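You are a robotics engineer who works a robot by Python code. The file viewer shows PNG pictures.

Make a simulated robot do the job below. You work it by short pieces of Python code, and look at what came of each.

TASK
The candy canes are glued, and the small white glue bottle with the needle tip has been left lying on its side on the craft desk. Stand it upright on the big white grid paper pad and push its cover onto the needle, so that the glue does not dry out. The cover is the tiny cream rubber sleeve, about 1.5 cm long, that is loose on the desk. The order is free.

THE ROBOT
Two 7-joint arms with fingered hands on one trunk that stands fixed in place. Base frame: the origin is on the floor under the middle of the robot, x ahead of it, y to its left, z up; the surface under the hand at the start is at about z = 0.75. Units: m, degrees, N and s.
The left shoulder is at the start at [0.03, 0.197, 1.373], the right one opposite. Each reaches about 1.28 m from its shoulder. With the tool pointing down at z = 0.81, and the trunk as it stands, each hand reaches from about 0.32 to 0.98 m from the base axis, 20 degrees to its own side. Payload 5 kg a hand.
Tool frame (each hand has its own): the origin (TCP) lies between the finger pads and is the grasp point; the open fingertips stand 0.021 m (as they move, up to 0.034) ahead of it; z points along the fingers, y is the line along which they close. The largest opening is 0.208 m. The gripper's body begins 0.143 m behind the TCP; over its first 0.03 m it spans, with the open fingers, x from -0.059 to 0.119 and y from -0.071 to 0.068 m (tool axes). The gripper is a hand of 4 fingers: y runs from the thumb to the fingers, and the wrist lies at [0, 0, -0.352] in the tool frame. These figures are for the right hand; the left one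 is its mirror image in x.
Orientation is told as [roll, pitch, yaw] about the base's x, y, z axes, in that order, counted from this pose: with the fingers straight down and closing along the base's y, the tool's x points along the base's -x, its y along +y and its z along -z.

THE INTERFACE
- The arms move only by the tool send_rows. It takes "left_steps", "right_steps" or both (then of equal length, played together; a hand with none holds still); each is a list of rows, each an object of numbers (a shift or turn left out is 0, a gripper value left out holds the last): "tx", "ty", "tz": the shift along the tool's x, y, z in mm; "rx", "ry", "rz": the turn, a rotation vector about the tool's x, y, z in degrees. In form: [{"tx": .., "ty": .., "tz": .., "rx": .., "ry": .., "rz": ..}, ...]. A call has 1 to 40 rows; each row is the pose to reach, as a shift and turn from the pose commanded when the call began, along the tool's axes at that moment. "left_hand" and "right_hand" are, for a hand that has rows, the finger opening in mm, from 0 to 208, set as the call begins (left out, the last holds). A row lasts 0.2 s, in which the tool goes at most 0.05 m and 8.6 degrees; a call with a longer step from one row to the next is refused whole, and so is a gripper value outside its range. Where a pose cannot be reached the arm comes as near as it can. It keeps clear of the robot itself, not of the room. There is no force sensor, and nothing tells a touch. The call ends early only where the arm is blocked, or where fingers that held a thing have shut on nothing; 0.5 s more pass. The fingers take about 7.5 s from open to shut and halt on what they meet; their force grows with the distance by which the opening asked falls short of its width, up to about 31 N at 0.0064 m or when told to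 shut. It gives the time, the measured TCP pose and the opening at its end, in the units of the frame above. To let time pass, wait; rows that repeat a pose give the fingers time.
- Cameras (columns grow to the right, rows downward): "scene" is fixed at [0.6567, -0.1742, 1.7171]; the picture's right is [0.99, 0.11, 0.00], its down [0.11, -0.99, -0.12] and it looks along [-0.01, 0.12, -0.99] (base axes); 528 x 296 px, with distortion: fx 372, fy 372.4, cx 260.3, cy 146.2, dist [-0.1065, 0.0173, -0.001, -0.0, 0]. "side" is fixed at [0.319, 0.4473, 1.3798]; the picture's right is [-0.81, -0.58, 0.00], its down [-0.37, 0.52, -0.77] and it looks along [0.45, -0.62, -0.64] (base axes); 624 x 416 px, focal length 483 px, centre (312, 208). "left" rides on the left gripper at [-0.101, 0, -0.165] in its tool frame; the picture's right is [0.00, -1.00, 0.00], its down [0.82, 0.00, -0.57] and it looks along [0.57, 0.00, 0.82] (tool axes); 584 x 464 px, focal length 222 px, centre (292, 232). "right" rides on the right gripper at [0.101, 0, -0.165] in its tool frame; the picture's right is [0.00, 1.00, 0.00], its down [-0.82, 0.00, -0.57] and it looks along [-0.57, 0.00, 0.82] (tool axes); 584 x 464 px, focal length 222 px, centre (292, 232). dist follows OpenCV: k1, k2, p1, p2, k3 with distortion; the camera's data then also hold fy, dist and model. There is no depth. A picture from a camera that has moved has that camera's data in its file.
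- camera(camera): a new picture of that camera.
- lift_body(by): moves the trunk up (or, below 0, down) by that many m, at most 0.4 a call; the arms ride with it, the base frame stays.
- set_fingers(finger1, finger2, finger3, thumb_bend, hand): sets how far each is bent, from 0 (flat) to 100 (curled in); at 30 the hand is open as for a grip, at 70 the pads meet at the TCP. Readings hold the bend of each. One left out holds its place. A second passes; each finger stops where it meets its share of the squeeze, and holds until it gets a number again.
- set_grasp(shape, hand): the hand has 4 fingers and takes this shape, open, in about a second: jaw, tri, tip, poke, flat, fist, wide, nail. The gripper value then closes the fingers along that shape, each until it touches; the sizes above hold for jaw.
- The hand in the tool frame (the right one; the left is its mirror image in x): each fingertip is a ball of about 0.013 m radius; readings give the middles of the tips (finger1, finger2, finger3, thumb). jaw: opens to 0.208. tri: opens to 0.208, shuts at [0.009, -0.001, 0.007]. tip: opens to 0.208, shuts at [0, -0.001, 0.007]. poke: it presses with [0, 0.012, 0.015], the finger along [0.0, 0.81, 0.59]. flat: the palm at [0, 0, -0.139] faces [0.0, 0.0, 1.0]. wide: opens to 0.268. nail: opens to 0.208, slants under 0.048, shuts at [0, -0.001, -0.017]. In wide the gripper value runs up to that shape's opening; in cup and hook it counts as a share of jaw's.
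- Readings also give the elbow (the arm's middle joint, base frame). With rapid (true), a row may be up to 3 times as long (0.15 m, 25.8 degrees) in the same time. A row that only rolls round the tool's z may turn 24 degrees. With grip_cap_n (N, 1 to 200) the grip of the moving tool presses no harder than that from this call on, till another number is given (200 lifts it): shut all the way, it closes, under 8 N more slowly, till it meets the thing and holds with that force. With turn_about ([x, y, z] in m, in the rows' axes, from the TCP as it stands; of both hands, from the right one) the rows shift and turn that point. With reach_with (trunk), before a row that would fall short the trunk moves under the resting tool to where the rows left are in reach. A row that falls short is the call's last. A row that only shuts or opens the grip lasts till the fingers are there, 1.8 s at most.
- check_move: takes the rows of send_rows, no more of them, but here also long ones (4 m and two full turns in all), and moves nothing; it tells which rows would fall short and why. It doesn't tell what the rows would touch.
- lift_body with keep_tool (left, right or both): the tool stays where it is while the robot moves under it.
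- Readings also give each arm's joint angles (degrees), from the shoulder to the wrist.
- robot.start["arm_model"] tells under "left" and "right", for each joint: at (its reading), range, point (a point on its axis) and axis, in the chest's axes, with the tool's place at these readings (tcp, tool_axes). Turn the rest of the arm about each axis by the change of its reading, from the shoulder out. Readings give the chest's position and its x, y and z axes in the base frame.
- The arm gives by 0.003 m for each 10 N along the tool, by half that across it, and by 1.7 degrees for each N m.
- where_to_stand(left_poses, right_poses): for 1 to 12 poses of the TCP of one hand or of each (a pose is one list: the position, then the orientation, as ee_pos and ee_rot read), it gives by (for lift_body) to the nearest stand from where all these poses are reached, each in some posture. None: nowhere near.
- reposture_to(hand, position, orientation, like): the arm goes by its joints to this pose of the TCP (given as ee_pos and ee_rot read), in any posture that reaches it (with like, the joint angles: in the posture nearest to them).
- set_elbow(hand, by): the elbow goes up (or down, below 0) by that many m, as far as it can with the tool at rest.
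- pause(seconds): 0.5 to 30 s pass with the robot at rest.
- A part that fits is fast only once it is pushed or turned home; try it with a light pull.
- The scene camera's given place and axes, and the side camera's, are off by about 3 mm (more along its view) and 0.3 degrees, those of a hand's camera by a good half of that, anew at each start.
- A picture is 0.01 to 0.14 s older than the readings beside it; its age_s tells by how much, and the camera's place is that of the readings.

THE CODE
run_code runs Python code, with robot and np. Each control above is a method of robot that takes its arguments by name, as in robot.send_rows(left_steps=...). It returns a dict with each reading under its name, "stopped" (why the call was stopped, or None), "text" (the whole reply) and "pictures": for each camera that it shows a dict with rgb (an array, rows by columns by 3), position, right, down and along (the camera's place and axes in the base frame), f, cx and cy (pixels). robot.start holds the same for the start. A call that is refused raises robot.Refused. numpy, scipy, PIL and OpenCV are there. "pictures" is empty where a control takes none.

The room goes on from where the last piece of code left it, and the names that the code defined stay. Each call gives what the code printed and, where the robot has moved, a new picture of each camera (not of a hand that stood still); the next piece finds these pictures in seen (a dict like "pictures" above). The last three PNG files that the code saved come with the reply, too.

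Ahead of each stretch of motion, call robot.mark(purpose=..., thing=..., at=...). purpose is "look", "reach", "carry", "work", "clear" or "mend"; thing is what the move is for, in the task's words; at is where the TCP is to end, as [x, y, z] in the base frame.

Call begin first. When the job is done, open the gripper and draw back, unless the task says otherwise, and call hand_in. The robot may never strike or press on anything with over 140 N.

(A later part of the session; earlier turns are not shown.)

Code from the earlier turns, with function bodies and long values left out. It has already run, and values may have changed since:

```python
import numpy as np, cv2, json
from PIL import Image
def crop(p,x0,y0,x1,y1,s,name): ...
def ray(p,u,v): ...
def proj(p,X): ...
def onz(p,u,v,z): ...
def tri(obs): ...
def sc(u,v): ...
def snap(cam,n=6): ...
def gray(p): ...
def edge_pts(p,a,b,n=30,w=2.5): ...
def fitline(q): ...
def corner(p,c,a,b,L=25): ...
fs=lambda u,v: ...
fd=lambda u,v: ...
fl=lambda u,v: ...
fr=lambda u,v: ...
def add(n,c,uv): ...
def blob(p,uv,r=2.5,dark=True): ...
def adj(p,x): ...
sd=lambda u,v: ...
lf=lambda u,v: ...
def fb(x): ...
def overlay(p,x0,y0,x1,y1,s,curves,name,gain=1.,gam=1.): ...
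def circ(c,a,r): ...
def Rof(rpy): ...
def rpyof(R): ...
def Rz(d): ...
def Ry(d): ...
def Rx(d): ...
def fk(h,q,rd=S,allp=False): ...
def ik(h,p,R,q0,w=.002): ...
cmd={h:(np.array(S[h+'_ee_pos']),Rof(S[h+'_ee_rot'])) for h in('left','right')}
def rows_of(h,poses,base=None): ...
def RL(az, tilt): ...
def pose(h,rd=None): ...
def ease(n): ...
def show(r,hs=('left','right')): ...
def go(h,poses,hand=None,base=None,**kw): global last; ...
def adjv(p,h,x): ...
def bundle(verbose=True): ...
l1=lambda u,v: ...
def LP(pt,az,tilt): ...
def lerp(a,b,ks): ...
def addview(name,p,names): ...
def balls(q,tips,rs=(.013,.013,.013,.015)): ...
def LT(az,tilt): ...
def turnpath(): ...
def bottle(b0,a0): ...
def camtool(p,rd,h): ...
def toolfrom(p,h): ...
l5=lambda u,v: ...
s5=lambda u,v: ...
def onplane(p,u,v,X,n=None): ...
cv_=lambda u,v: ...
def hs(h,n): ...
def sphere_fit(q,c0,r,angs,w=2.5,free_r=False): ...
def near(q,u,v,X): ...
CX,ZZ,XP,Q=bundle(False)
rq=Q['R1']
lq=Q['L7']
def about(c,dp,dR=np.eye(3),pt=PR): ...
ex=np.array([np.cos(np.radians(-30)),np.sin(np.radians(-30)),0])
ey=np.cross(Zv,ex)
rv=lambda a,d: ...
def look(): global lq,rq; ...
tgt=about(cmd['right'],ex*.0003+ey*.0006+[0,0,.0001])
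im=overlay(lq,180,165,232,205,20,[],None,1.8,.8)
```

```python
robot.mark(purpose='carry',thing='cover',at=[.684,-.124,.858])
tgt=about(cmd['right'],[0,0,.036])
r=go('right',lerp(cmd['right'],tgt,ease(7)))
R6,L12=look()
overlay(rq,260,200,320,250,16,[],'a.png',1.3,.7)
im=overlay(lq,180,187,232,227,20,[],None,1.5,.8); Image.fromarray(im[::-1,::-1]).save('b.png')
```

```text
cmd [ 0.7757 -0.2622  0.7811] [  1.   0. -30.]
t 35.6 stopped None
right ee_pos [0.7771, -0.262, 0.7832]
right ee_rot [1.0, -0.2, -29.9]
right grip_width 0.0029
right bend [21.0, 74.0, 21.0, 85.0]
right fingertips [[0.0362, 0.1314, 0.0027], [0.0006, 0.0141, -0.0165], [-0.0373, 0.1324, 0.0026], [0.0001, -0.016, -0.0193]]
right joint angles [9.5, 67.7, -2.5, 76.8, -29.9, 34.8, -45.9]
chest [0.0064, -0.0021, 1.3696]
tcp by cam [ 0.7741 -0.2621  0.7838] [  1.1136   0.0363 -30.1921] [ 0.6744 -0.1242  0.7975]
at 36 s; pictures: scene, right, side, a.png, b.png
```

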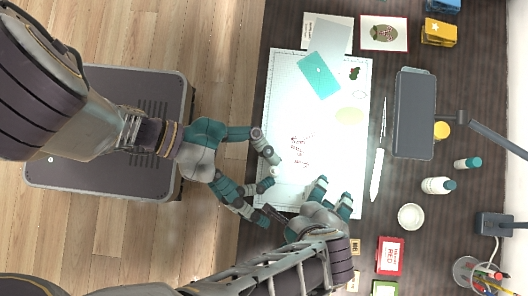

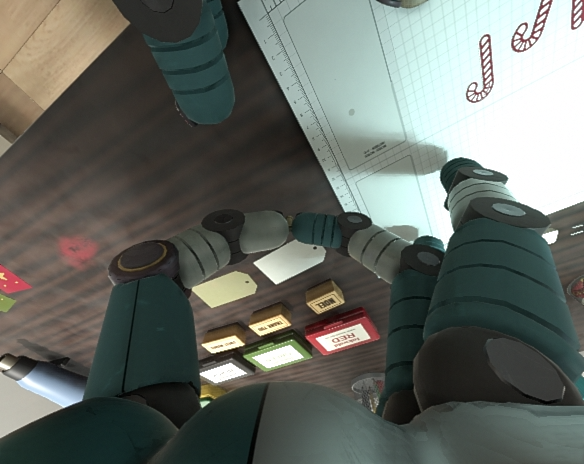

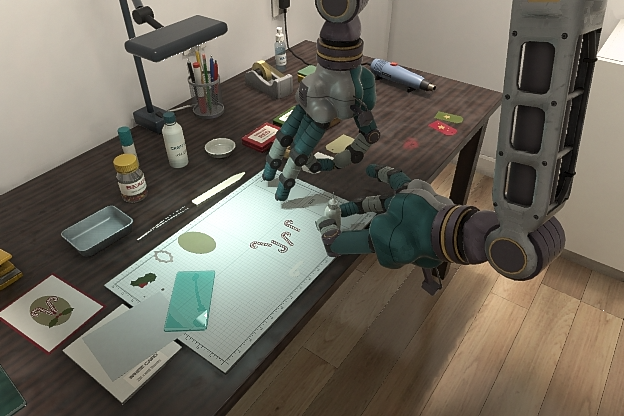

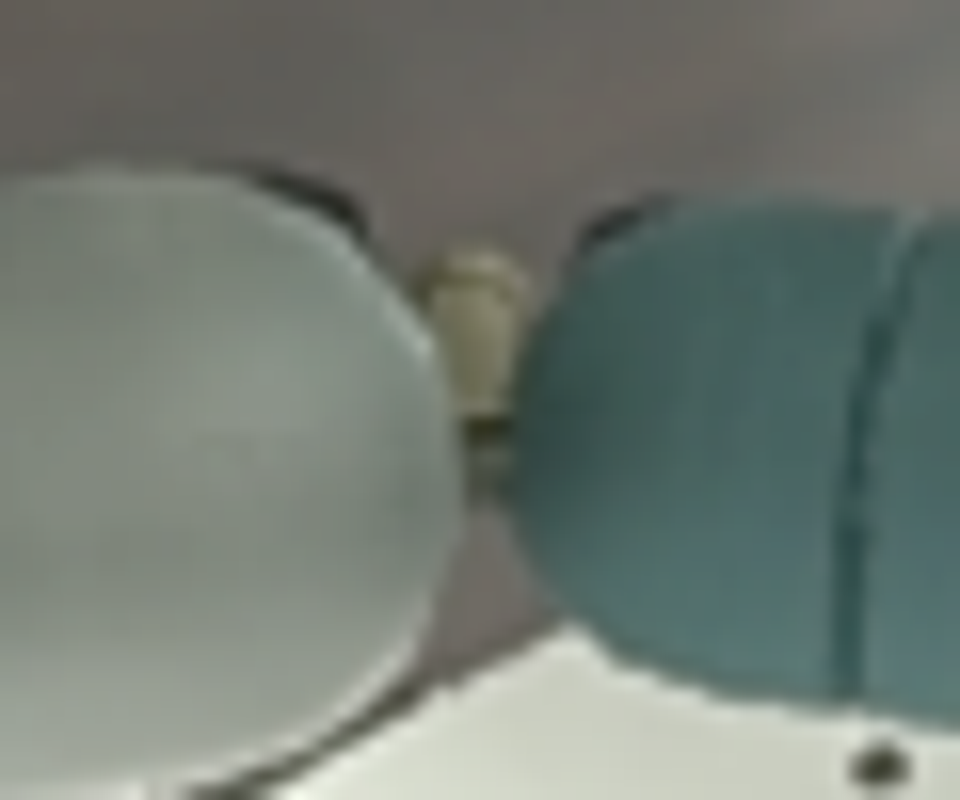

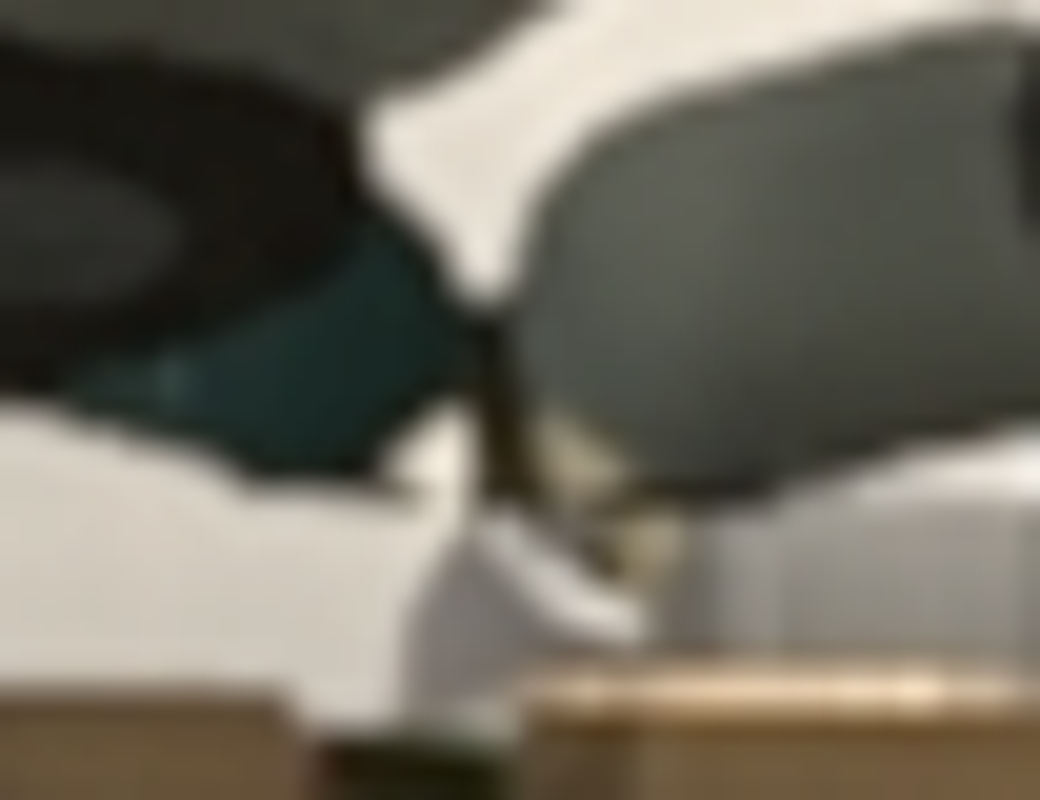

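```python
LQ=dict(Q['L7'])  # the left hand has not moved: one fixed pose for its camera
def lfix(p):
    q=dict(LQ); q['rgb']=p['rgb']; q['f32']=p['f32']; return q
mouth=tri([(LQ,232-503/20,227-505/20),(rq,260+472/16,200+300/16)]); print(mouth)
SD=snap('side',4); sq=adj(SD,CX['side'])
ntip=near(LQ,340-(818-540)/6,285-77/6,np.array([.6841,-.1243,.8495])); print(ntip)
d=ntip+[0,0,.011]-mouth[0]; print(d)
PM=np.array([0,-.002,-.002])
c0=cmd['right']; path=[]
for k in ease(18):
    dz=d[2]*(1-(1-k)**3)+.018*np.sin(np.pi*k); kk=k**1.5*(1-k)+k*(1-(1-k)**1.3)
    path.append(about(c0,[d[0]*kk,d[1]*kk,dz],rv(ex,3.5*k),PM))
print(np.array([p for p,_ in path]))
c=robot.check_move(right_steps=rows_of('right',path+[about(path[-1],[0,0,-.028])]))['text']; print(c)
if c.startswith('every'):
    robot.mark(purpose='carry',thing='cover',at=path[-1][0].tolist())
    r=go('right',path)
    R7,L13=look()
    overlay(rq,255,165,325,245,13,[],'a.png',1.2,.8)
    im=overlay(lq,264,245,324,310,16,[],None,1.3,.8); Image.fromarray(im[::-1,::-1]).save('b.png')
```

```text
(array([ 0.7742, -0.2632,  0.7876]), [array([-0.11, -0.  ]), array([ 0.16, -0.  ])])
[ 0.6839 -0.1241  0.8501]
[-0.0903  0.1391  0.0735]
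[[ 0.7756 -0.2621  0.7836]
 [ 0.775  -0.2612  0.7904]
 [ 0.7733 -0.2586  0.8004]
 [ 0.7703 -0.254   0.8125]
 [ 0.7656 -0.2467  0.8254]
 [ 0.7593 -0.237   0.8379]
 [ 0.7515 -0.2249  0.8488]
 [ 0.7425 -0.2111  0.8575]
 [ 0.7329 -0.1963  0.8635]
 [ 0.7232 -0.1813  0.8667]
 [ 0.7138 -0.1669  0.8676]
 [ 0.7054 -0.154   0.8665]
 [ 0.6983 -0.1431  0.8643]
 [ 0.6928 -0.1345  0.8615]
 [ 0.689  -0.1286  0.8588]
 [ 0.6866 -0.125   0.8567]
 [ 0.6856 -0.1234  0.8552]
 [ 0.6854 -0.1231  0.8547]]
every row is in reach
right fingertips at the last pose, as now bent (base frame): [[0.719, 0.01, 0.837], [0.692, -0.111, 0.846], [0.783, -0.027, 0.837], [0.677, -0.137, 0.847]]
cmd [ 0.6854 -0.1231  0.8547] [  4.5   0.  -30. ]
t 39.3 stopped None
right ee_pos [0.6857, -0.1218, 0.8583]
right ee_rot [4.5, 0.2, -30.1]
right grip_width 0.0029
right bend [21.0, 74.0, 21.0, 85.0]
right fingertips [[0.0362, 0.1314, 0.0027], [0.0006, 0.0141, -0.0165], [-0.0373, 0.1324, 0.0026], [0.0001, -0.016, -0.0193]]
right joint angles [-3.7, 57.3, -5.5, 99.8, -29.9, 23.6, -31.9]
chest [0.0049, -0.0012, 1.371]
tcp by cam [ 0.6832 -0.1223  0.8572] [  4.5366   0.1829 -30.2606] [ 0.6744 -0.1242  0.7976]
at 39 s; pictures: scene, right, side, a.png, b.png
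```

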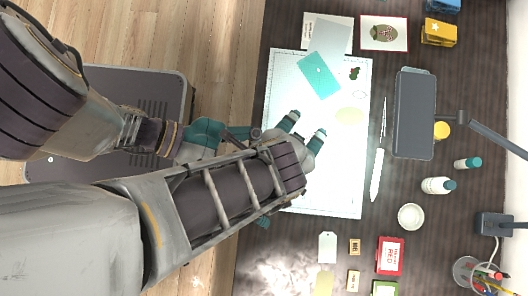

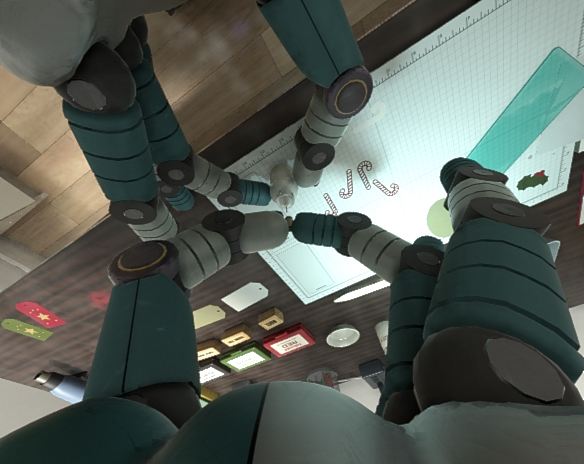

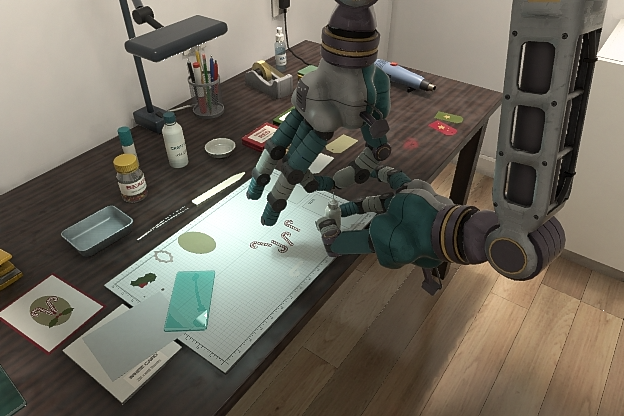

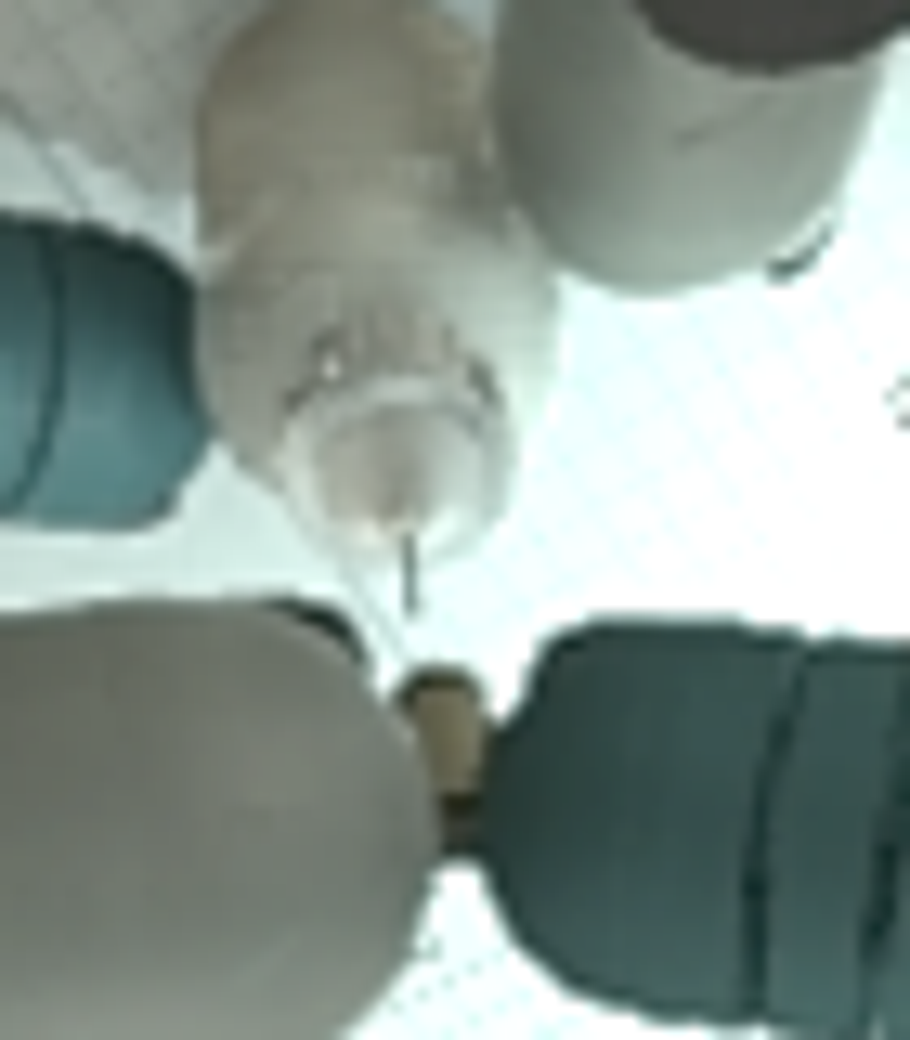

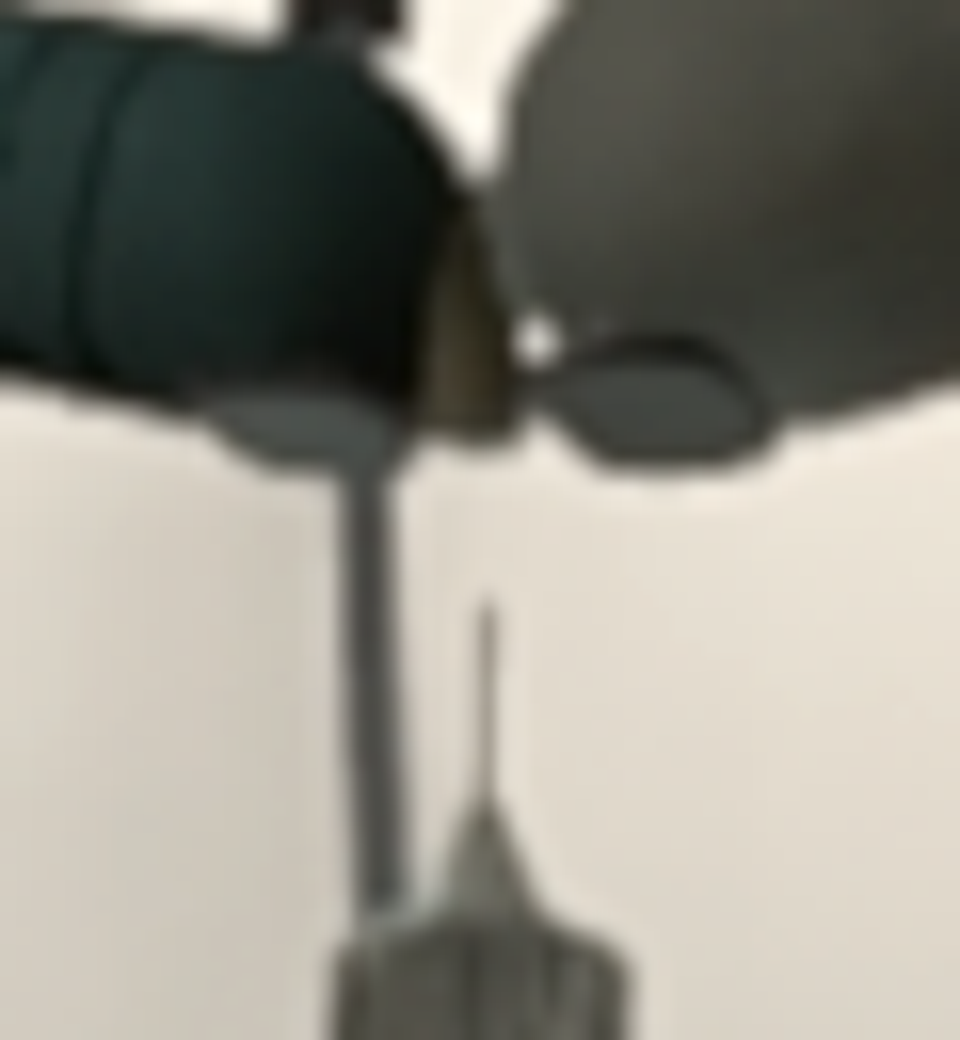

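```python
r7=lambda u,v:(rq,255+u/13,165+v/13); l13=lambda u,v:(LQ,324-u/16,310-v/16)
N1=tri([r7(411,613),l13(489,596)]); N0=tri([r7(404,521),l13(486,792)]); M0=tri([r7(443,706),l13(469,423)]); 
print(N1,N0,M0); print('mouth-tip',(M0[0]-N1[0])*1e3, 'ex,ey',(M0[0]-N1[0])@ex*1e3,(M0[0]-N1[0])@ey*1e3)
np.set_printoptions(linewidth=200)
print(np.arange(281,297)); 
g=gray(R7)
for v in range(202,234): print(v,g[v,281:297].round().astype(int))
g=gray(L13); print(np.arange(287,303))
for v in range(298,257,-1): print(v,g[v,287:303].round().astype(int))
im=overlay(lq,282,276,308,302,26,[],None,3,.7)[::-1,::-1]; im2=overlay(rq,277,210,303,236,26,[],None,1.6,.7); Image.fromarray(np.hstack([im,im2])).save('a.png')
SD=snap('side',4); sq=adj(SD,CX['side']); overlay(sq,310,160,360,220,16,[[N1[0]],[M0[0]]],'b.png',1.5,.7)
```

```text
(array([ 0.682 , -0.1246,  0.8501]), [array([ 0.53, -0.23]), array([-0.53,  0.07])]) (array([ 0.6816, -0.1243,  0.8378]), [array([ 0.26, -0.11]), array([-0.28,  0.03])]) (array([ 0.6832, -0.1235,  0.8614]), [array([ 0.75, -0.32]), array([-0.7 ,  0.09])])
mouth-tip [ 1.2391  1.0967 11.3134] ex,ey 0.5247347866397827 1.569349197408519
[281 282 283 284 285 286 287 288 289 290 291 292 293 294 295 296]
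202 [128 123 118 110 101 108 121 141 156 163 164 151 158 192 220 221]
203 [133 130 120 109  98 111 121 145 166 170 165 157 164 198 222 223]
204 [137 141 132 109 108 129 128 164 192 184 174 157 171 219 217 222]
205 [156 164 172 141 151 150 160 197 204 186 179 176 219 224 213 220]
206 [162 175 185 171 145 110 194 205 189 177 183 203 223 222 218 203]
207 [161 166 168 170 156 101 185 181 175 183 193 217 221 212 222 220]
208 [165 172 173 179 178  99 173 189 200 210 217 207 216 222 224 223]
209 [168 169 191 195 206 111 186 216 219 216 214 218 211 221 225 225]
210 [195 172 190 206 210 111 185 211 209 217 219 221 216 218 223 223]
211 [167 184 173 202 208 111 167 204 216 219 220 222 220 211 209 226]
212 [ 88 171 176 177 201 159 186 208 202 219 220 219 212 221 217 232]
213 [ 32 114 198 175 188 208 210 208 207 209 214 216 220 226 228 213]
214 [ 53  72 173 192 176 208 211 210 213 206 219 221 223 229 235 142]
215 [ 89  57 126 204 190 184 196 184 204 204 212 227 227 234 222  99]
216 [ 83  86 121 215 206 132  87  80  87 107 173 222 232 230 142  50]
217 [ 80  83 133 210 148  61  22  30  34  44  95 178 227 243 111  27]
218 [ 80  80  97 147  75  29  55  60  64  68  67 149 232 203  85  27]
219 [ 80  81  81  98  73  44  55  58  63  72  80 141 229 121  37  29]
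220 [ 81  82  83  87  96  72  55  57  62  71  76  73 105  45  24  30]
221 [ 84  84  83  82  92 103  62  57  62  70  75  45  28  23  29  31]
222 [84 83 82 81 82 89 66 56 59 67 70 34 23 27 31 31]
223 [82 82 81 80 80 81 71 56 59 65 66 32 25 29 30 31]
224 [82 82 80 78 78 78 77 58 59 61 46 27 26 29 29 31]
225 [83 81 79 77 76 76 77 62 57 60 44 27 27 28 29 31]
226 [81 81 77 75 74 75 75 52 22 19 17 25 27 28 29 31]
227 [81 80 78 75 72 74 75 56 24 19 22 26 27 28 30 31]
228 [80 80 78 76 73 73 74 60 35 33 32 28 28 29 30 32]
229 [79 78 77 74 71 71 73 65 35 29 26 27 29 30 31 33]
230 [79 78 76 73 70 71 71 61 31 33 25 24 29 31 32 34]
231 [ 79  78  76  73  71  70  68  74 108 119  93  39  27  32  34  36]
232 [ 79  78  76  75  74  71  75 142 238 235 198  82  27  33  35  37]
233 [ 80  79  77  77  75  71  73 144 224 223 229 110  32  33  37  39]
[287 288 289 290 291 292 293 294 295 296 297 298 299 300 301 302]
298 [43 42 42 41 40 47 64 60 30  6  7  9  9  9 10 11]
297 [41 41 41 40 41 43 43 25  8  6  7  8  8  9 10 10]
296 [40 40 40 39 41 43 40 22  9  6  6  7  8  8  9 10]
295 [38 38 38 38 40 42 33 18 13  8  6  7  7  8  8  9]
294 [36 36 36 36 40 42 25 14 15  9  5  6  7  7  8  8]
293 [35 34 34 36 41 43 24 14 16 12  6  5  6  6  7  8]
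292 [33 33 33 36 41 38 22 15 18 16  7  5  5  6  6  7]
291 [32 32 31 36 41 31 18 16 20 20  9  4  5  6  6  6]
290 [32 30 43 62 46 23 15 18 22 23 10  3  5  5  5  6]
289 [ 35  37  80 117  73  19  16  21  25  25  11   3   4   5   5   5]
288 [ 32  46 102 143  89  22  18  23  27  28  12   3   4   4   4   5]
287 [24 31 63 88 54 16 19 23 29 32 15  3  4  4  4  6]
286 [32 30 30 33 23 16 21 25 30 32 15  3  4  4  5 10]
285 [36 35 34 33 26 18 20 26 31 33 20  6  6 10 14 20]
284 [34 33 41 51 37 22 24 27 33 33 24 14 15 22 30 37]
283 [32 46 82 97 59 27 26 28 33 35 31 22 27 37 40 43]
282 [ 46  91 138 145  98  63  53  52  66  79  70  41  35  42  42  43]
281 [ 97 140 168 169 143 126 115 114 127 140 120  71  41  41  42  41]
280 [148 166 170 169 164 162 159 156 158 160 147 111  63  42  41  47]
279 [167 167 166 164 164 164 163 160 159 159 160 148  93  47  41  67]
278 [165 163 163 162 161 160 160 158 156 156 160 155  96  46  41  75]
277 [162 162 162 161 161 160 160 158 156 155 158 152  91  44  41  76]
276 [162 162 162 161 160 160 159 158 155 154 157 149  88  43  41  76]
275 [162 161 161 161 160 160 160 158 155 154 157 147  86  43  41  78]
274 [161 161 161 161 160 160 160 158 155 154 155 144  84  43  42  82]
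273 [161 161 161 161 161 160 157 158 156 154 155 142  83  42  42  83]
272 [160 160 161 161 162 156 139 153 157 155 155 141  82  42  42  83]
271 [161 161 161 161 162 146 112 143 157 155 155 140  81  43  42  83]
270 [160 161 160 161 162 145 104 140 157 155 154 136  78  42  42  85]
269 [160 160 160 161 163 146 105 140 157 156 153 133  76  43  43  85]
268 [160 160 159 160 162 148 106 139 156 155 153 131  75  43  45  88]
267 [160 160 159 160 164 154 109 140 156 155 152 128  73  44  49  93]
266 [160 160 159 160 164 155 110 139 155 154 151 122  69  44  50  94]
265 [159 159 159 160 164 155 110 139 155 153 149 118  67  43  50  94]
264 [159 159 160 160 163 155 110 138 155 154 148 115  65  43  51  95]
263 [159 159 159 160 164 155 110 138 154 153 147 114  64  43  51  96]
262 [159 159 159 159 164 155 109 135 153 151 145 110  62  42  53 100]
261 [159 158 159 159 164 155 107 129 152 150 143 105  59  43  58 106]
260 [158 158 158 159 163 150 100 120 147 149 141 101  56  43  61 109]
259 [157 157 158 161 158 124  77  99 134 147 141  97  54  43  62 112]
258 [157 157 158 162 152  98  58  78 116 144 141  96  53  43  64 115]
at 39 s; pictures: a.png, b.png
```

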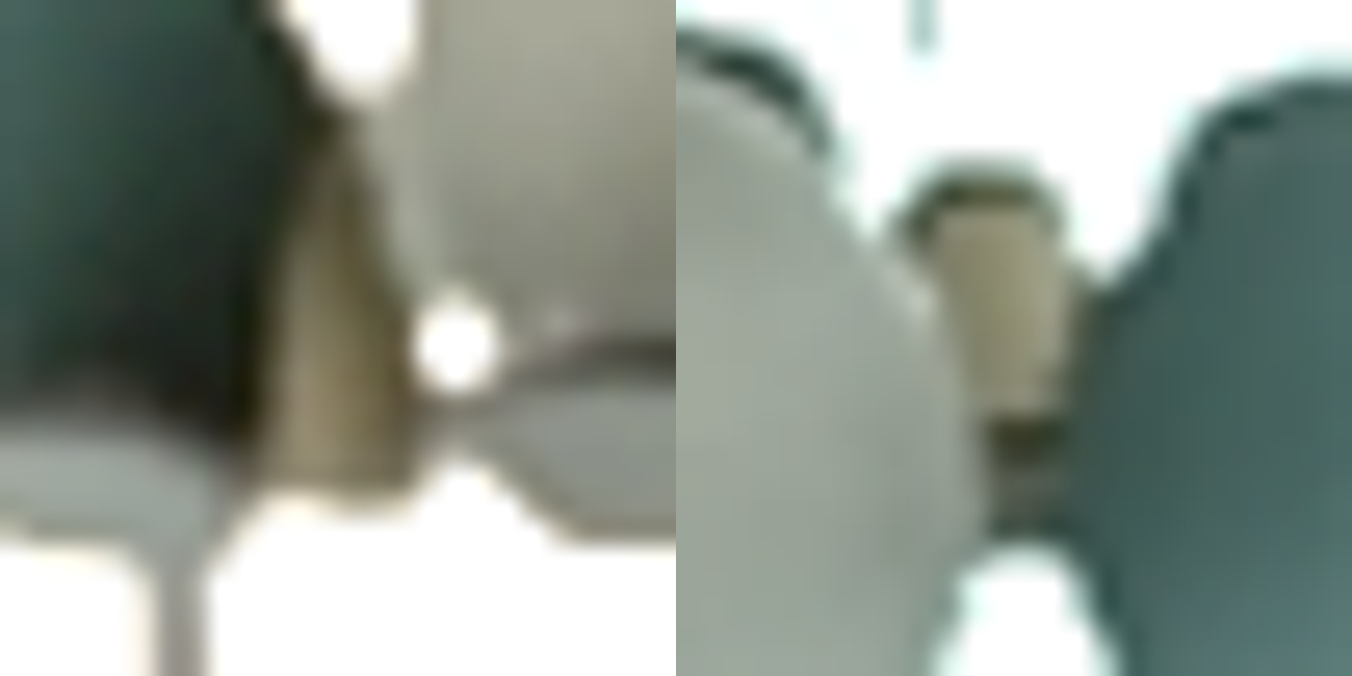

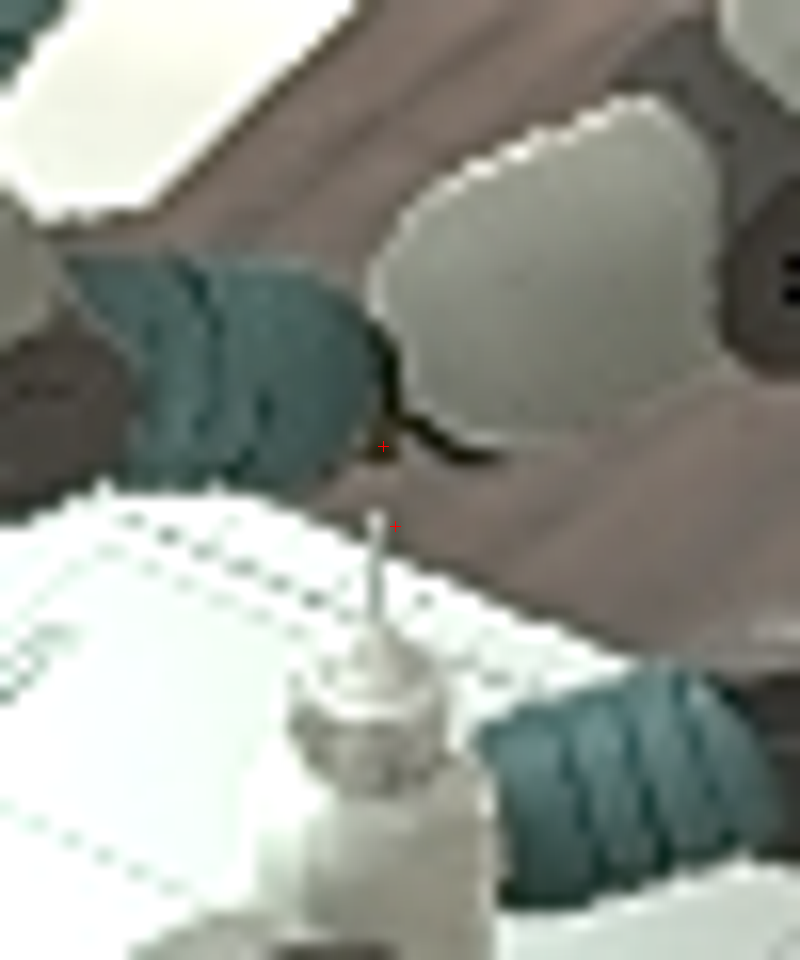

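```python
N1=tri([(rq,286.8,212.3),(LQ,293.58,272.25)]); M0=tri([(rq,288.7,219.35),(LQ,294.3,283.3)]); d=M0[0]-N1[0]
print(N1,M0,d*1e3,d@ex*1e3,d@ey*1e3)
PM=np.array([0,-.002,-.0025])
tgt=about(cmd['right'],-d+[0,0,.003],rv(ex,2)@rv(ey,1),PM)
robot.mark(purpose='carry',thing='cover',at=tgt[0].tolist())
r=go('right',lerp(cmd['right'],tgt,ease(5)))
R8,L14=look()
def report(a,b,v0=290,v1=258):
    overlay(a,272,196,308,236,22,[],'a.png',1.1,.8)
    im=overlay(b,276,250,312,296,22,[],None,1.3,.7); Image.fromarray(im[::-1,::-1]).save('b.png')
    g=gray(a); print('   ',np.arange(282,296))
    for v in range(205,223): print(v,g[v,282:296].round().astype(int))
    g=gray(b); print('   ',np.arange(287,301))
    for v in range(v0,v1,-1): print(v,g[v,287:301].round().astype(int))
report(R8,L14,285,266)
```

```text
(array([ 0.6824, -0.1245,  0.8497]), [array([ 0.58, -0.25]), array([-0.58,  0.07])]) (array([ 0.6832, -0.1238,  0.8612]), [array([ 0.73, -0.31]), array([-0.69,  0.09])]) [ 0.8275  0.7061 11.4279] 0.3635723572828767 1.0252109688400937
cmd [ 0.6846 -0.1237  0.8464] [  6.5003   0.9994 -29.9651]
t 40.5 stopped None
right ee_pos [0.6833, -0.1224, 0.8498]
right ee_rot [6.6, 0.9, -29.9]
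right grip_width 0.0029
right bend [21.0, 74.0, 21.0, 85.0]
right fingertips [[0.0362, 0.1314, 0.0027], [0.0006, 0.0141, -0.0165], [-0.0373, 0.1324, 0.0026], [0.0001, -0.016, -0.0193]]
right joint angles [-1.1, 57.6, -4.0, 100.3, -29.8, 21.8, -33.6]
chest [0.0049, -0.0013, 1.371]
tcp by cam [ 0.6823 -0.1221  0.8483] [  6.6159   0.9028 -30.2882] [ 0.6744 -0.1242  0.7976]
    [282 283 284 285 286 287 288 289 290 291 292 293 294 295]
205 [ 99  90  89  90  92  97 103 117 135 143 152 169 179 178]
206 [ 99  91  90  93  97  98 102 120 135 147 155 162 176 180]
207 [104  99  93 100 104 100 104 125 140 155 158 159 164 175]
208 [110 107  97  99 104  97  99 126 149 161 164 152 162 180]
209 [112 112 103 102 104 103 100 131 166 175 185 154 167 196]
210 [125 125 139 122 109 123 134 157 197 192 162 145 176 216]
211 [147 144 168 168 150 108 120 195 210 172 139 151 183 216]
212 [119 143 157 189 186 128 113 198 158 138 157 202 224 228]
213 [ 80 152 156 170 177 153  94 156 153 171 210 224 227 232]
214 [ 61 151 175 174 181 165  89 165 209 227 222 215 228 235]
215 [ 53 114 188 192 201 177 101 168 214 231 226 215 229 223]
216 [ 84 108 195 191 145  87  55  76 110 183 229 227 224 142]
217 [ 79 109 190 129  61  38  35  36  43  98 190 234 235 107]
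218 [ 82  88 128  65  29  54  60  64  67  68 156 242 204  83]
219 [ 82  80  96  76  45  55  61  64  72  82 142 232 123  34]
220 [83 84 89 98 73 55 57 63 71 78 72 93 38 21]
221 [ 85  84  83  93 105  62  57  63  70  76  44  17  18  25]
222 [84 83 82 84 92 68 56 60 67 70 30 18 23 26]
    [287 288 289 290 291 292 293 294 295 296 297 298 299 300]
285 [35 36 37 42 37 22 18 21 14  6  6  7  7  9]
284 [34 35 39 43 32 19 19 22 18  9  6  6  7  8]
283 [33 35 40 43 26 19 20 22 21 10  6  6  7  7]
282 [32 38 47 36 20 19 22 23 21 10  6  6  7  7]
281 [36 63 82 49 17 21 23 24 22 10  5  7  7  6]
280 [ 41  84 106  63  20  22  24  25  23  11   6   6   6   6]
279 [28 56 74 45 19 23 24 26 25 13  6  6  6  7]
278 [25 29 34 25 20 24 25 27 27 15  6  7  8 11]
277 [35 34 33 29 24 23 24 27 29 20 11 12 15 19]
276 [36 41 49 37 27 27 28 28 29 23 17 21 29 37]
275 [43 75 93 57 30 32 38 36 36 38 29 34 45 48]
274 [ 81 129 143 105  76  69  74  84  90  89  57  44  48  50]
273 [132 165 172 155 142 131 128 148 153 144 105  77  56  48]
272 [166 172 171 170 170 161 142 162 169 163 149 128  77  46]
271 [170 167 167 168 170 154 119 150 165 163 162 146  85  45]
270 [166 166 166 167 168 151 109 146 163 161 160 145  84  44]
269 [165 165 165 166 169 151 109 146 162 160 158 139  80  43]
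268 [165 165 165 166 168 154 110 145 162 159 157 136  77  44]
267 [165 164 165 165 170 160 113 144 161 159 156 133  76  45]
at 41 s; pictures: scene, right, side, a.png, b.png
```

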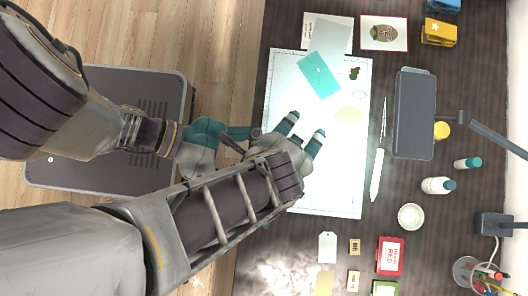

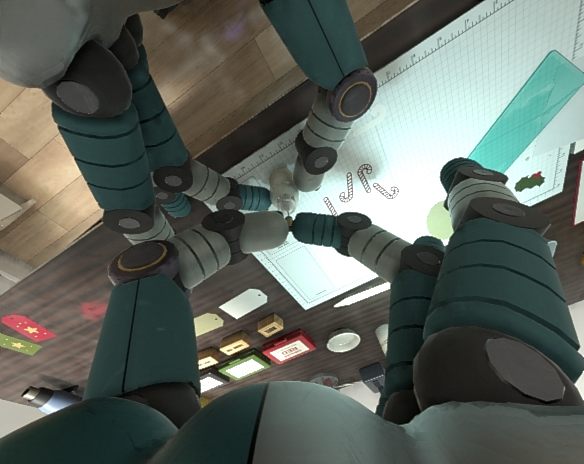

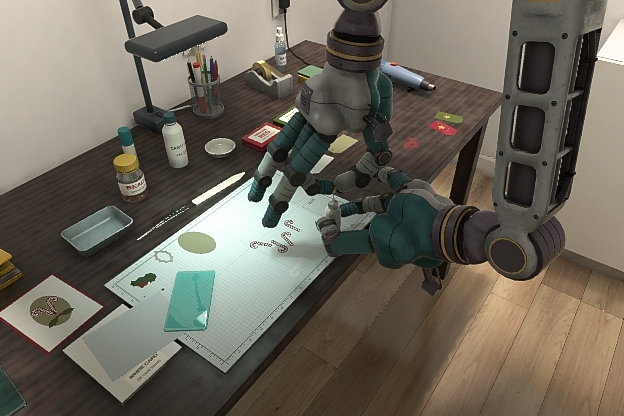

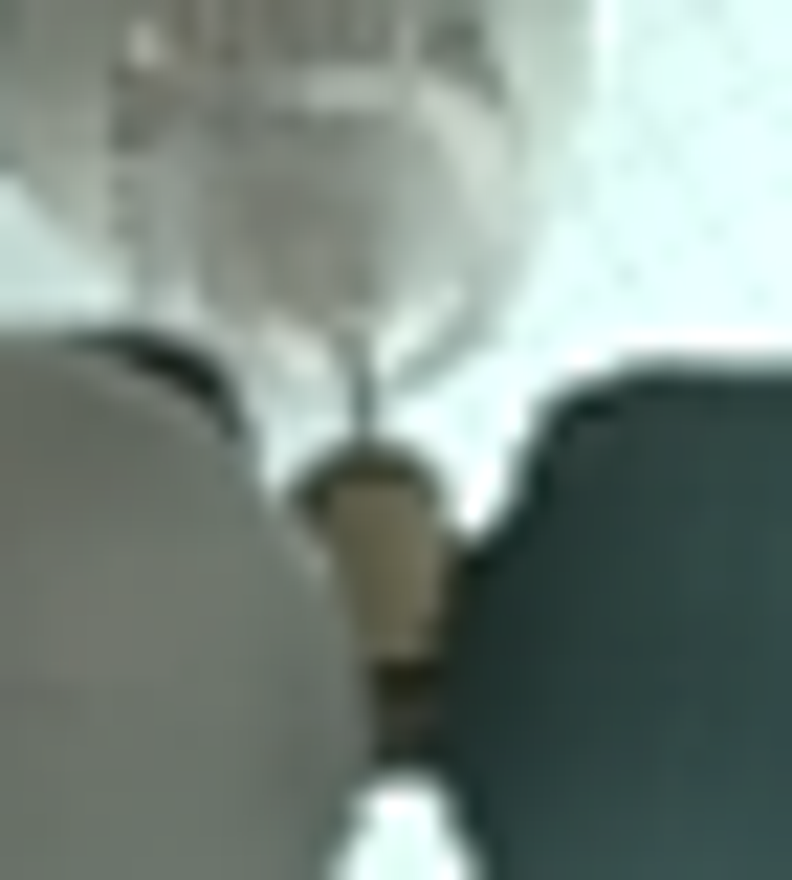

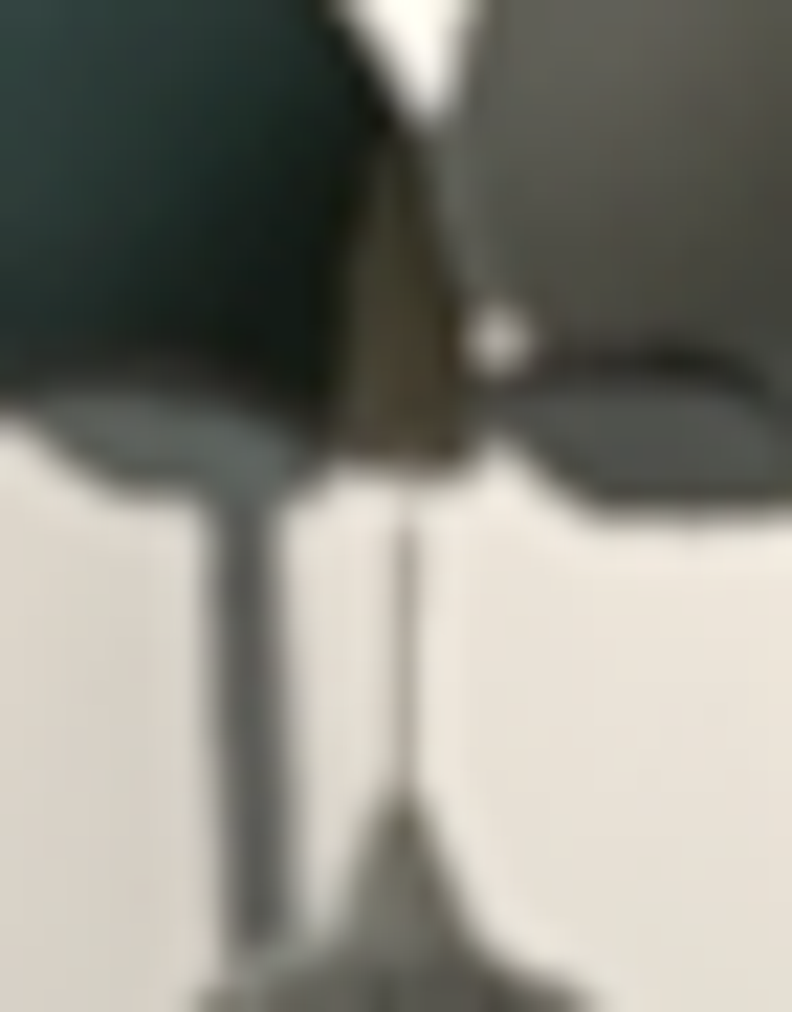

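```python
tgt=about(cmd['right'],ex*.0001+[0,0,-.010])
robot.mark(purpose='work',thing='cover',at=tgt[0].tolist())
r=go('right',lerp(cmd['right'],tgt,ease(7)))
R9,L15=look(); report(R9,L15,278,256)
```

```text
cmd [ 0.6847 -0.1237  0.8364] [  6.5003   0.9994 -29.9651]
t 42.2 stopped None
right ee_pos [0.6841, -0.1228, 0.8383]
right ee_rot [6.6, 0.9, -29.9]
right grip_width 0.0029
right bend [21.0, 74.0, 21.0, 85.0]
right fingertips [[0.0362, 0.1314, 0.0027], [0.0006, 0.0141, -0.0165], [-0.0373, 0.1324, 0.0026], [0.0001, -0.016, -0.0193]]
right joint angles [-0.8, 58.6, -4.1, 99.7, -29.9, 21.2, -33.7]
chest [0.0049, -0.0014, 1.371]
tcp by cam [ 0.6848 -0.1235  0.8379] [  6.5649   0.9519 -30.3147] [ 0.6744 -0.1242  0.7975]
    [282 283 284 285 286 287 288 289 290 291 292 293 294 295]
205 [ 97  88  76  73  75  78  81  87  89  84  88  86  96 107]
206 [99 82 70 73 77 79 82 88 93 93 97 99 97 98]
207 [ 90  72  66  71  74  76  80  88  95  95 103 118 105  92]
208 [ 73  67  65  70  72  77  82  91  98 102 106 116 114 101]
209 [ 65  63  63  67  69  74  81  93 100 103 108 116 122 105]
210 [ 67  65  64  66  68  73  81  93 101 104 108 118 130 106]
211 [ 68  65  63  63  64  69  79  93 102 107 112 121 126  99]
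212 [ 54  66  63  62  62  67  78  93  99 112 118 130 135 103]
213 [ 35  65  69  65  61  66  82  97 104 132 135 139 109 103]
214 [ 25  58  78  87  69  66  94 104 117 169 161 118  89 118]
215 [ 46  58 104 110  93  68  84  90 131 184 136  84 106 101]
216 [ 85  67 113 116  87  56  61  67  80  98  86 130 206 142]
217 [ 84  87 108  76  40  28  40  41  40  60 130 241 245 115]
218 [ 84  88 106  51  30  53  64  69  66  59 134 245 200  80]
219 [ 82  83  95  73  46  54  62  67  68  65 113 220 116  33]
220 [82 83 87 95 72 53 54 60 65 65 58 99 41 22]
221 [ 83  83  81  90 102  61  53  57  63  66  39  24  20  25]
222 [82 81 80 81 89 66 53 55 60 58 27 19 23 27]
    [287 288 289 290 291 292 293 294 295 296 297 298 299 300]
278 [40 38 38 42 46 27 12  8  6  7  7  8  9 11]
277 [38 36 37 41 41 23 11 10  6  6  6  7  8 10]
276 [36 36 37 40 37 21 13 14  6  5  5  6  7  8]
275 [36 36 38 40 31 17 15 17  7  3  4  5  6  7]
274 [35 36 40 42 26 15 17 20  9  3  4  5  5  6]
273 [34 36 40 41 24 15 18 21 12  3  4  5  6  6]
272 [32 36 40 33 20 16 19 21 13  4  3  5  5  6]
271 [45 71 70 38 15 17 20 22 17  6  4  4  5  6]
270 [ 88 136 123  64  18  18  21  23  18   7   3   4   5   5]
269 [113 158 132  65  19  19  21  24  20  10   4   4   5   5]
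268 [67 93 75 36 20 22 24 26 22 11  4  5  7  8]
267 [22 25 21 20 24 26 27 26 25 19 10  8 10 11]
266 [38 34 27 19 20 22 24 22 26 29 18 12 18 27]
265 [43 51 46 28 19 19 22 24 27 28 19 24 35 43]
264 [ 74 102  96  70  46  36  33  58  73  56  34  35  41  46]
263 [127 154 146 127 110  98  74 110 136 114  82  57  43  44]
262 [159 167 165 163 166 157 109 137 160 151 133  96  56  45]
261 [165 163 164 166 172 165 112 134 158 155 147 110  63  44]
260 [161 161 161 164 168 156 103 124 153 152 145 106  60  44]
259 [160 160 161 164 162 130  75  95 137 149 143 100  56  44]
258 [160 160 161 165 155  98  46  65 113 147 144  98  55  43]
257 [160 160 163 162 136  76  42  53  95 142 144  97  54  43]
at 42 s; pictures: scene, right, side, a.png, b.png
```

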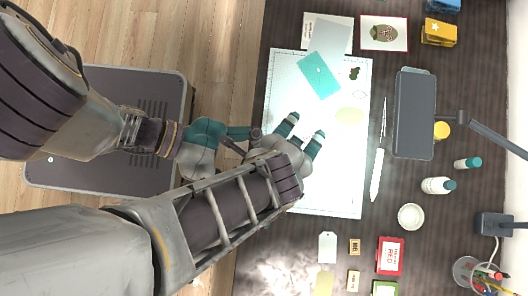

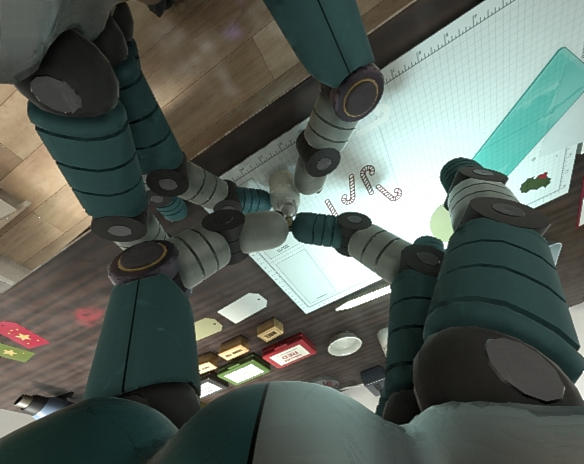

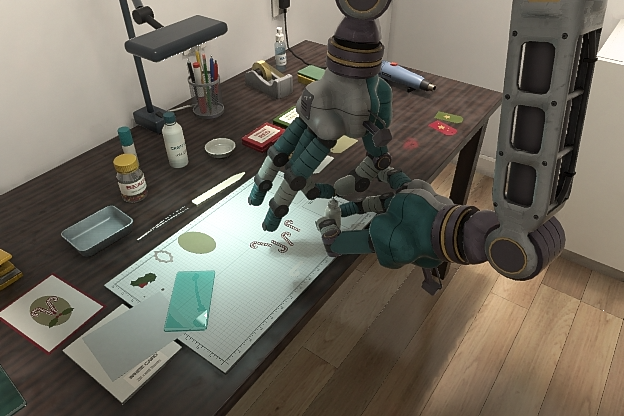

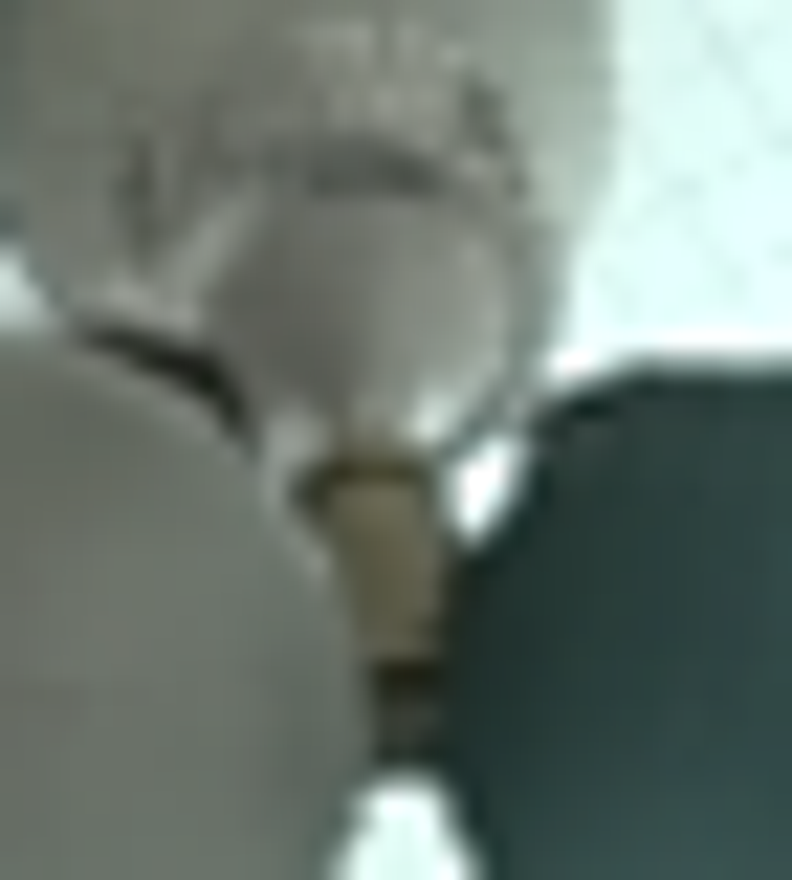

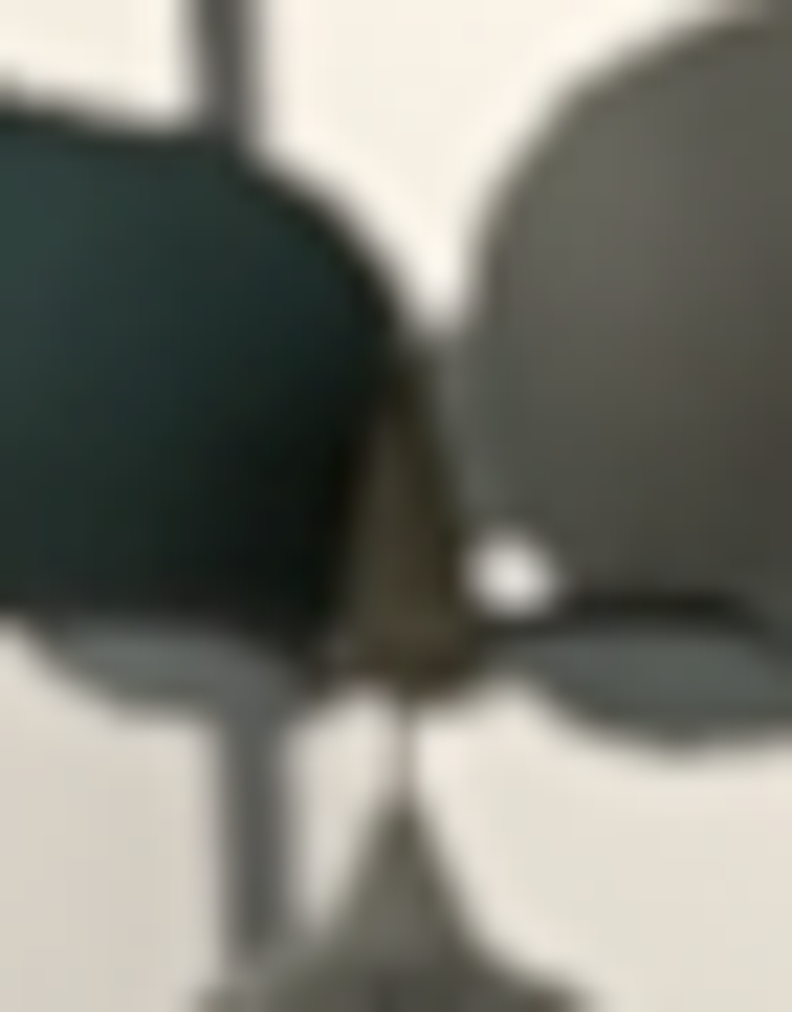

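```python
tgt=about(cmd['right'],ey*.0004+[0,0,-.0065])
robot.mark(purpose='work',thing='cover',at=tgt[0].tolist())
r=go('right',lerp(cmd['right'],tgt,ease(6)))
R10,L16=look(); report(R10,L16,276,252)
```

```text
cmd [ 0.6849 -0.1234  0.8299] [  6.5003   0.9994 -29.9651]
t 43.6 stopped None
right ee_pos [0.6861, -0.123, 0.8346]
right ee_rot [6.6, 0.9, -29.9]
right grip_width 0.0034
right bend [21.0, 74.0, 21.0, 86.0]
right fingertips [[0.0362, 0.1314, 0.0027], [-0.0003, 0.0141, -0.0173], [-0.0373, 0.1324, 0.0026], [0.0001, -0.016, -0.0193]]
right joint angles [-0.8, 59.1, -4.2, 99.4, -30.0, 21.0, -33.7]
chest [0.0046, -0.0013, 1.371]
tcp by cam [ 0.6826 -0.1217  0.8321] [  6.5955   0.9907 -30.2566] [ 0.6744 -0.1243  0.7975]
    [282 283 284 285 286 287 288 289 290 291 292 293 294 295]
205 [ 66  87  78  81  67  65  76  74  91 110  88  72  73  95]
206 [67 64 57 54 49 57 68 66 63 66 74 85 86 98]
207 [63 51 50 53 65 72 74 68 66 56 56 60 80 86]
208 [68 59 64 72 75 85 90 90 94 91 60 46 48 76]
209 [ 68  62  66  69  71  80  85  86  94 103  96  64  39  50]
210 [64 56 60 64 68 78 83 85 90 96 96 84 49 43]
211 [74 60 59 62 66 76 82 83 87 92 95 92 65 45]
212 [57 61 60 62 65 70 78 86 91 93 95 93 79 49]
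213 [40 74 59 57 60 67 75 85 90 92 95 94 87 68]
214 [ 29  54  55  55  58  66  73  84  89  92  94 100 109  92]
215 [ 67  47  67  58  59  66  77 100 101 101 100 105 107  84]
216 [ 93  49  55  56  58  58  60  68  85 106 114 111 106  60]
217 [ 84  67  53  51  51  47  45  50  65  77 119 111 108  49]
218 [ 82  85  83  47  25  46  54  60  62  46  88 118 103  43]
219 [ 79  84  88  74  45  56  58  64  70  64  72 109  57  24]
220 [78 78 80 89 72 59 56 60 66 71 60 62 27 22]
221 [78 78 77 83 91 67 54 56 63 68 42 24 19 24]
222 [78 77 75 75 82 76 55 54 60 59 27 17 21 25]
    [287 288 289 290 291 292 293 294 295 296 297 298 299 300]
276 [46 45 45 44 49 63 58 30  9 10 11 12 13 14]
275 [45 44 43 44 46 49 31 15  9  9 10 11 12 12]
274 [44 43 42 42 47 51 31 15  9  8  9  9 10 11]
273 [42 41 41 41 45 49 28 13  8  7  8  8  9 10]
272 [41 40 40 40 44 43 24 11  7  6  6  7  8  8]
271 [39 39 38 40 43 38 21 10  9  6  6  6  7  7]
270 [38 37 37 40 43 35 17 10 13  6  4  5  5  6]
269 [36 35 37 41 45 30 12 11 14  6  3  4  5  5]
268 [34 34 36 43 46 26 10 12 15  7  3  4  4  5]
267 [33 32 36 42 36 19 11 15 17  9  3  4  4  4]
266 [31 41 62 58 32 13 14 18 20 12  4  4  4  4]
265 [ 35  74 115  98  47  14  16  20  22  16   6   3   4   4]
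264 [ 40  91 135 107  49  16  18  22  24  20   7   3   3   3]
263 [26 55 82 66 33 17 20 24 27 25 13  7  8  7]
262 [24 24 28 29 22 19 21 24 28 27 18 18 19 17]
261 [36 32 30 34 26 16 12 17 27 34 24 20 23 30]
260 [35 39 69 95 83 47 21 40 73 82 48 25 36 48]
259 [ 42  78 129 163 149  90  41  72 121 131  80  42  48  54]
258 [ 94 134 168 180 165  95  36  63 115 143 110  65  52  52]
257 [153 170 178 175 143  76  32  48  96 144 141  92  55  48]
256 [173 175 176 166 114  52  35  43  78 132 144  98  55  45]
255 [171 172 172 146  83  36  39  44  64 113 137  97  54  44]
254 [170 174 166 122  60  35  43  47  57  92 120  87  53  44]
253 [174 170 143  86  40  37  45  49  53  70  89  75  54  46]
at 44 s; pictures: scene, right, side, a.png, b.png
```

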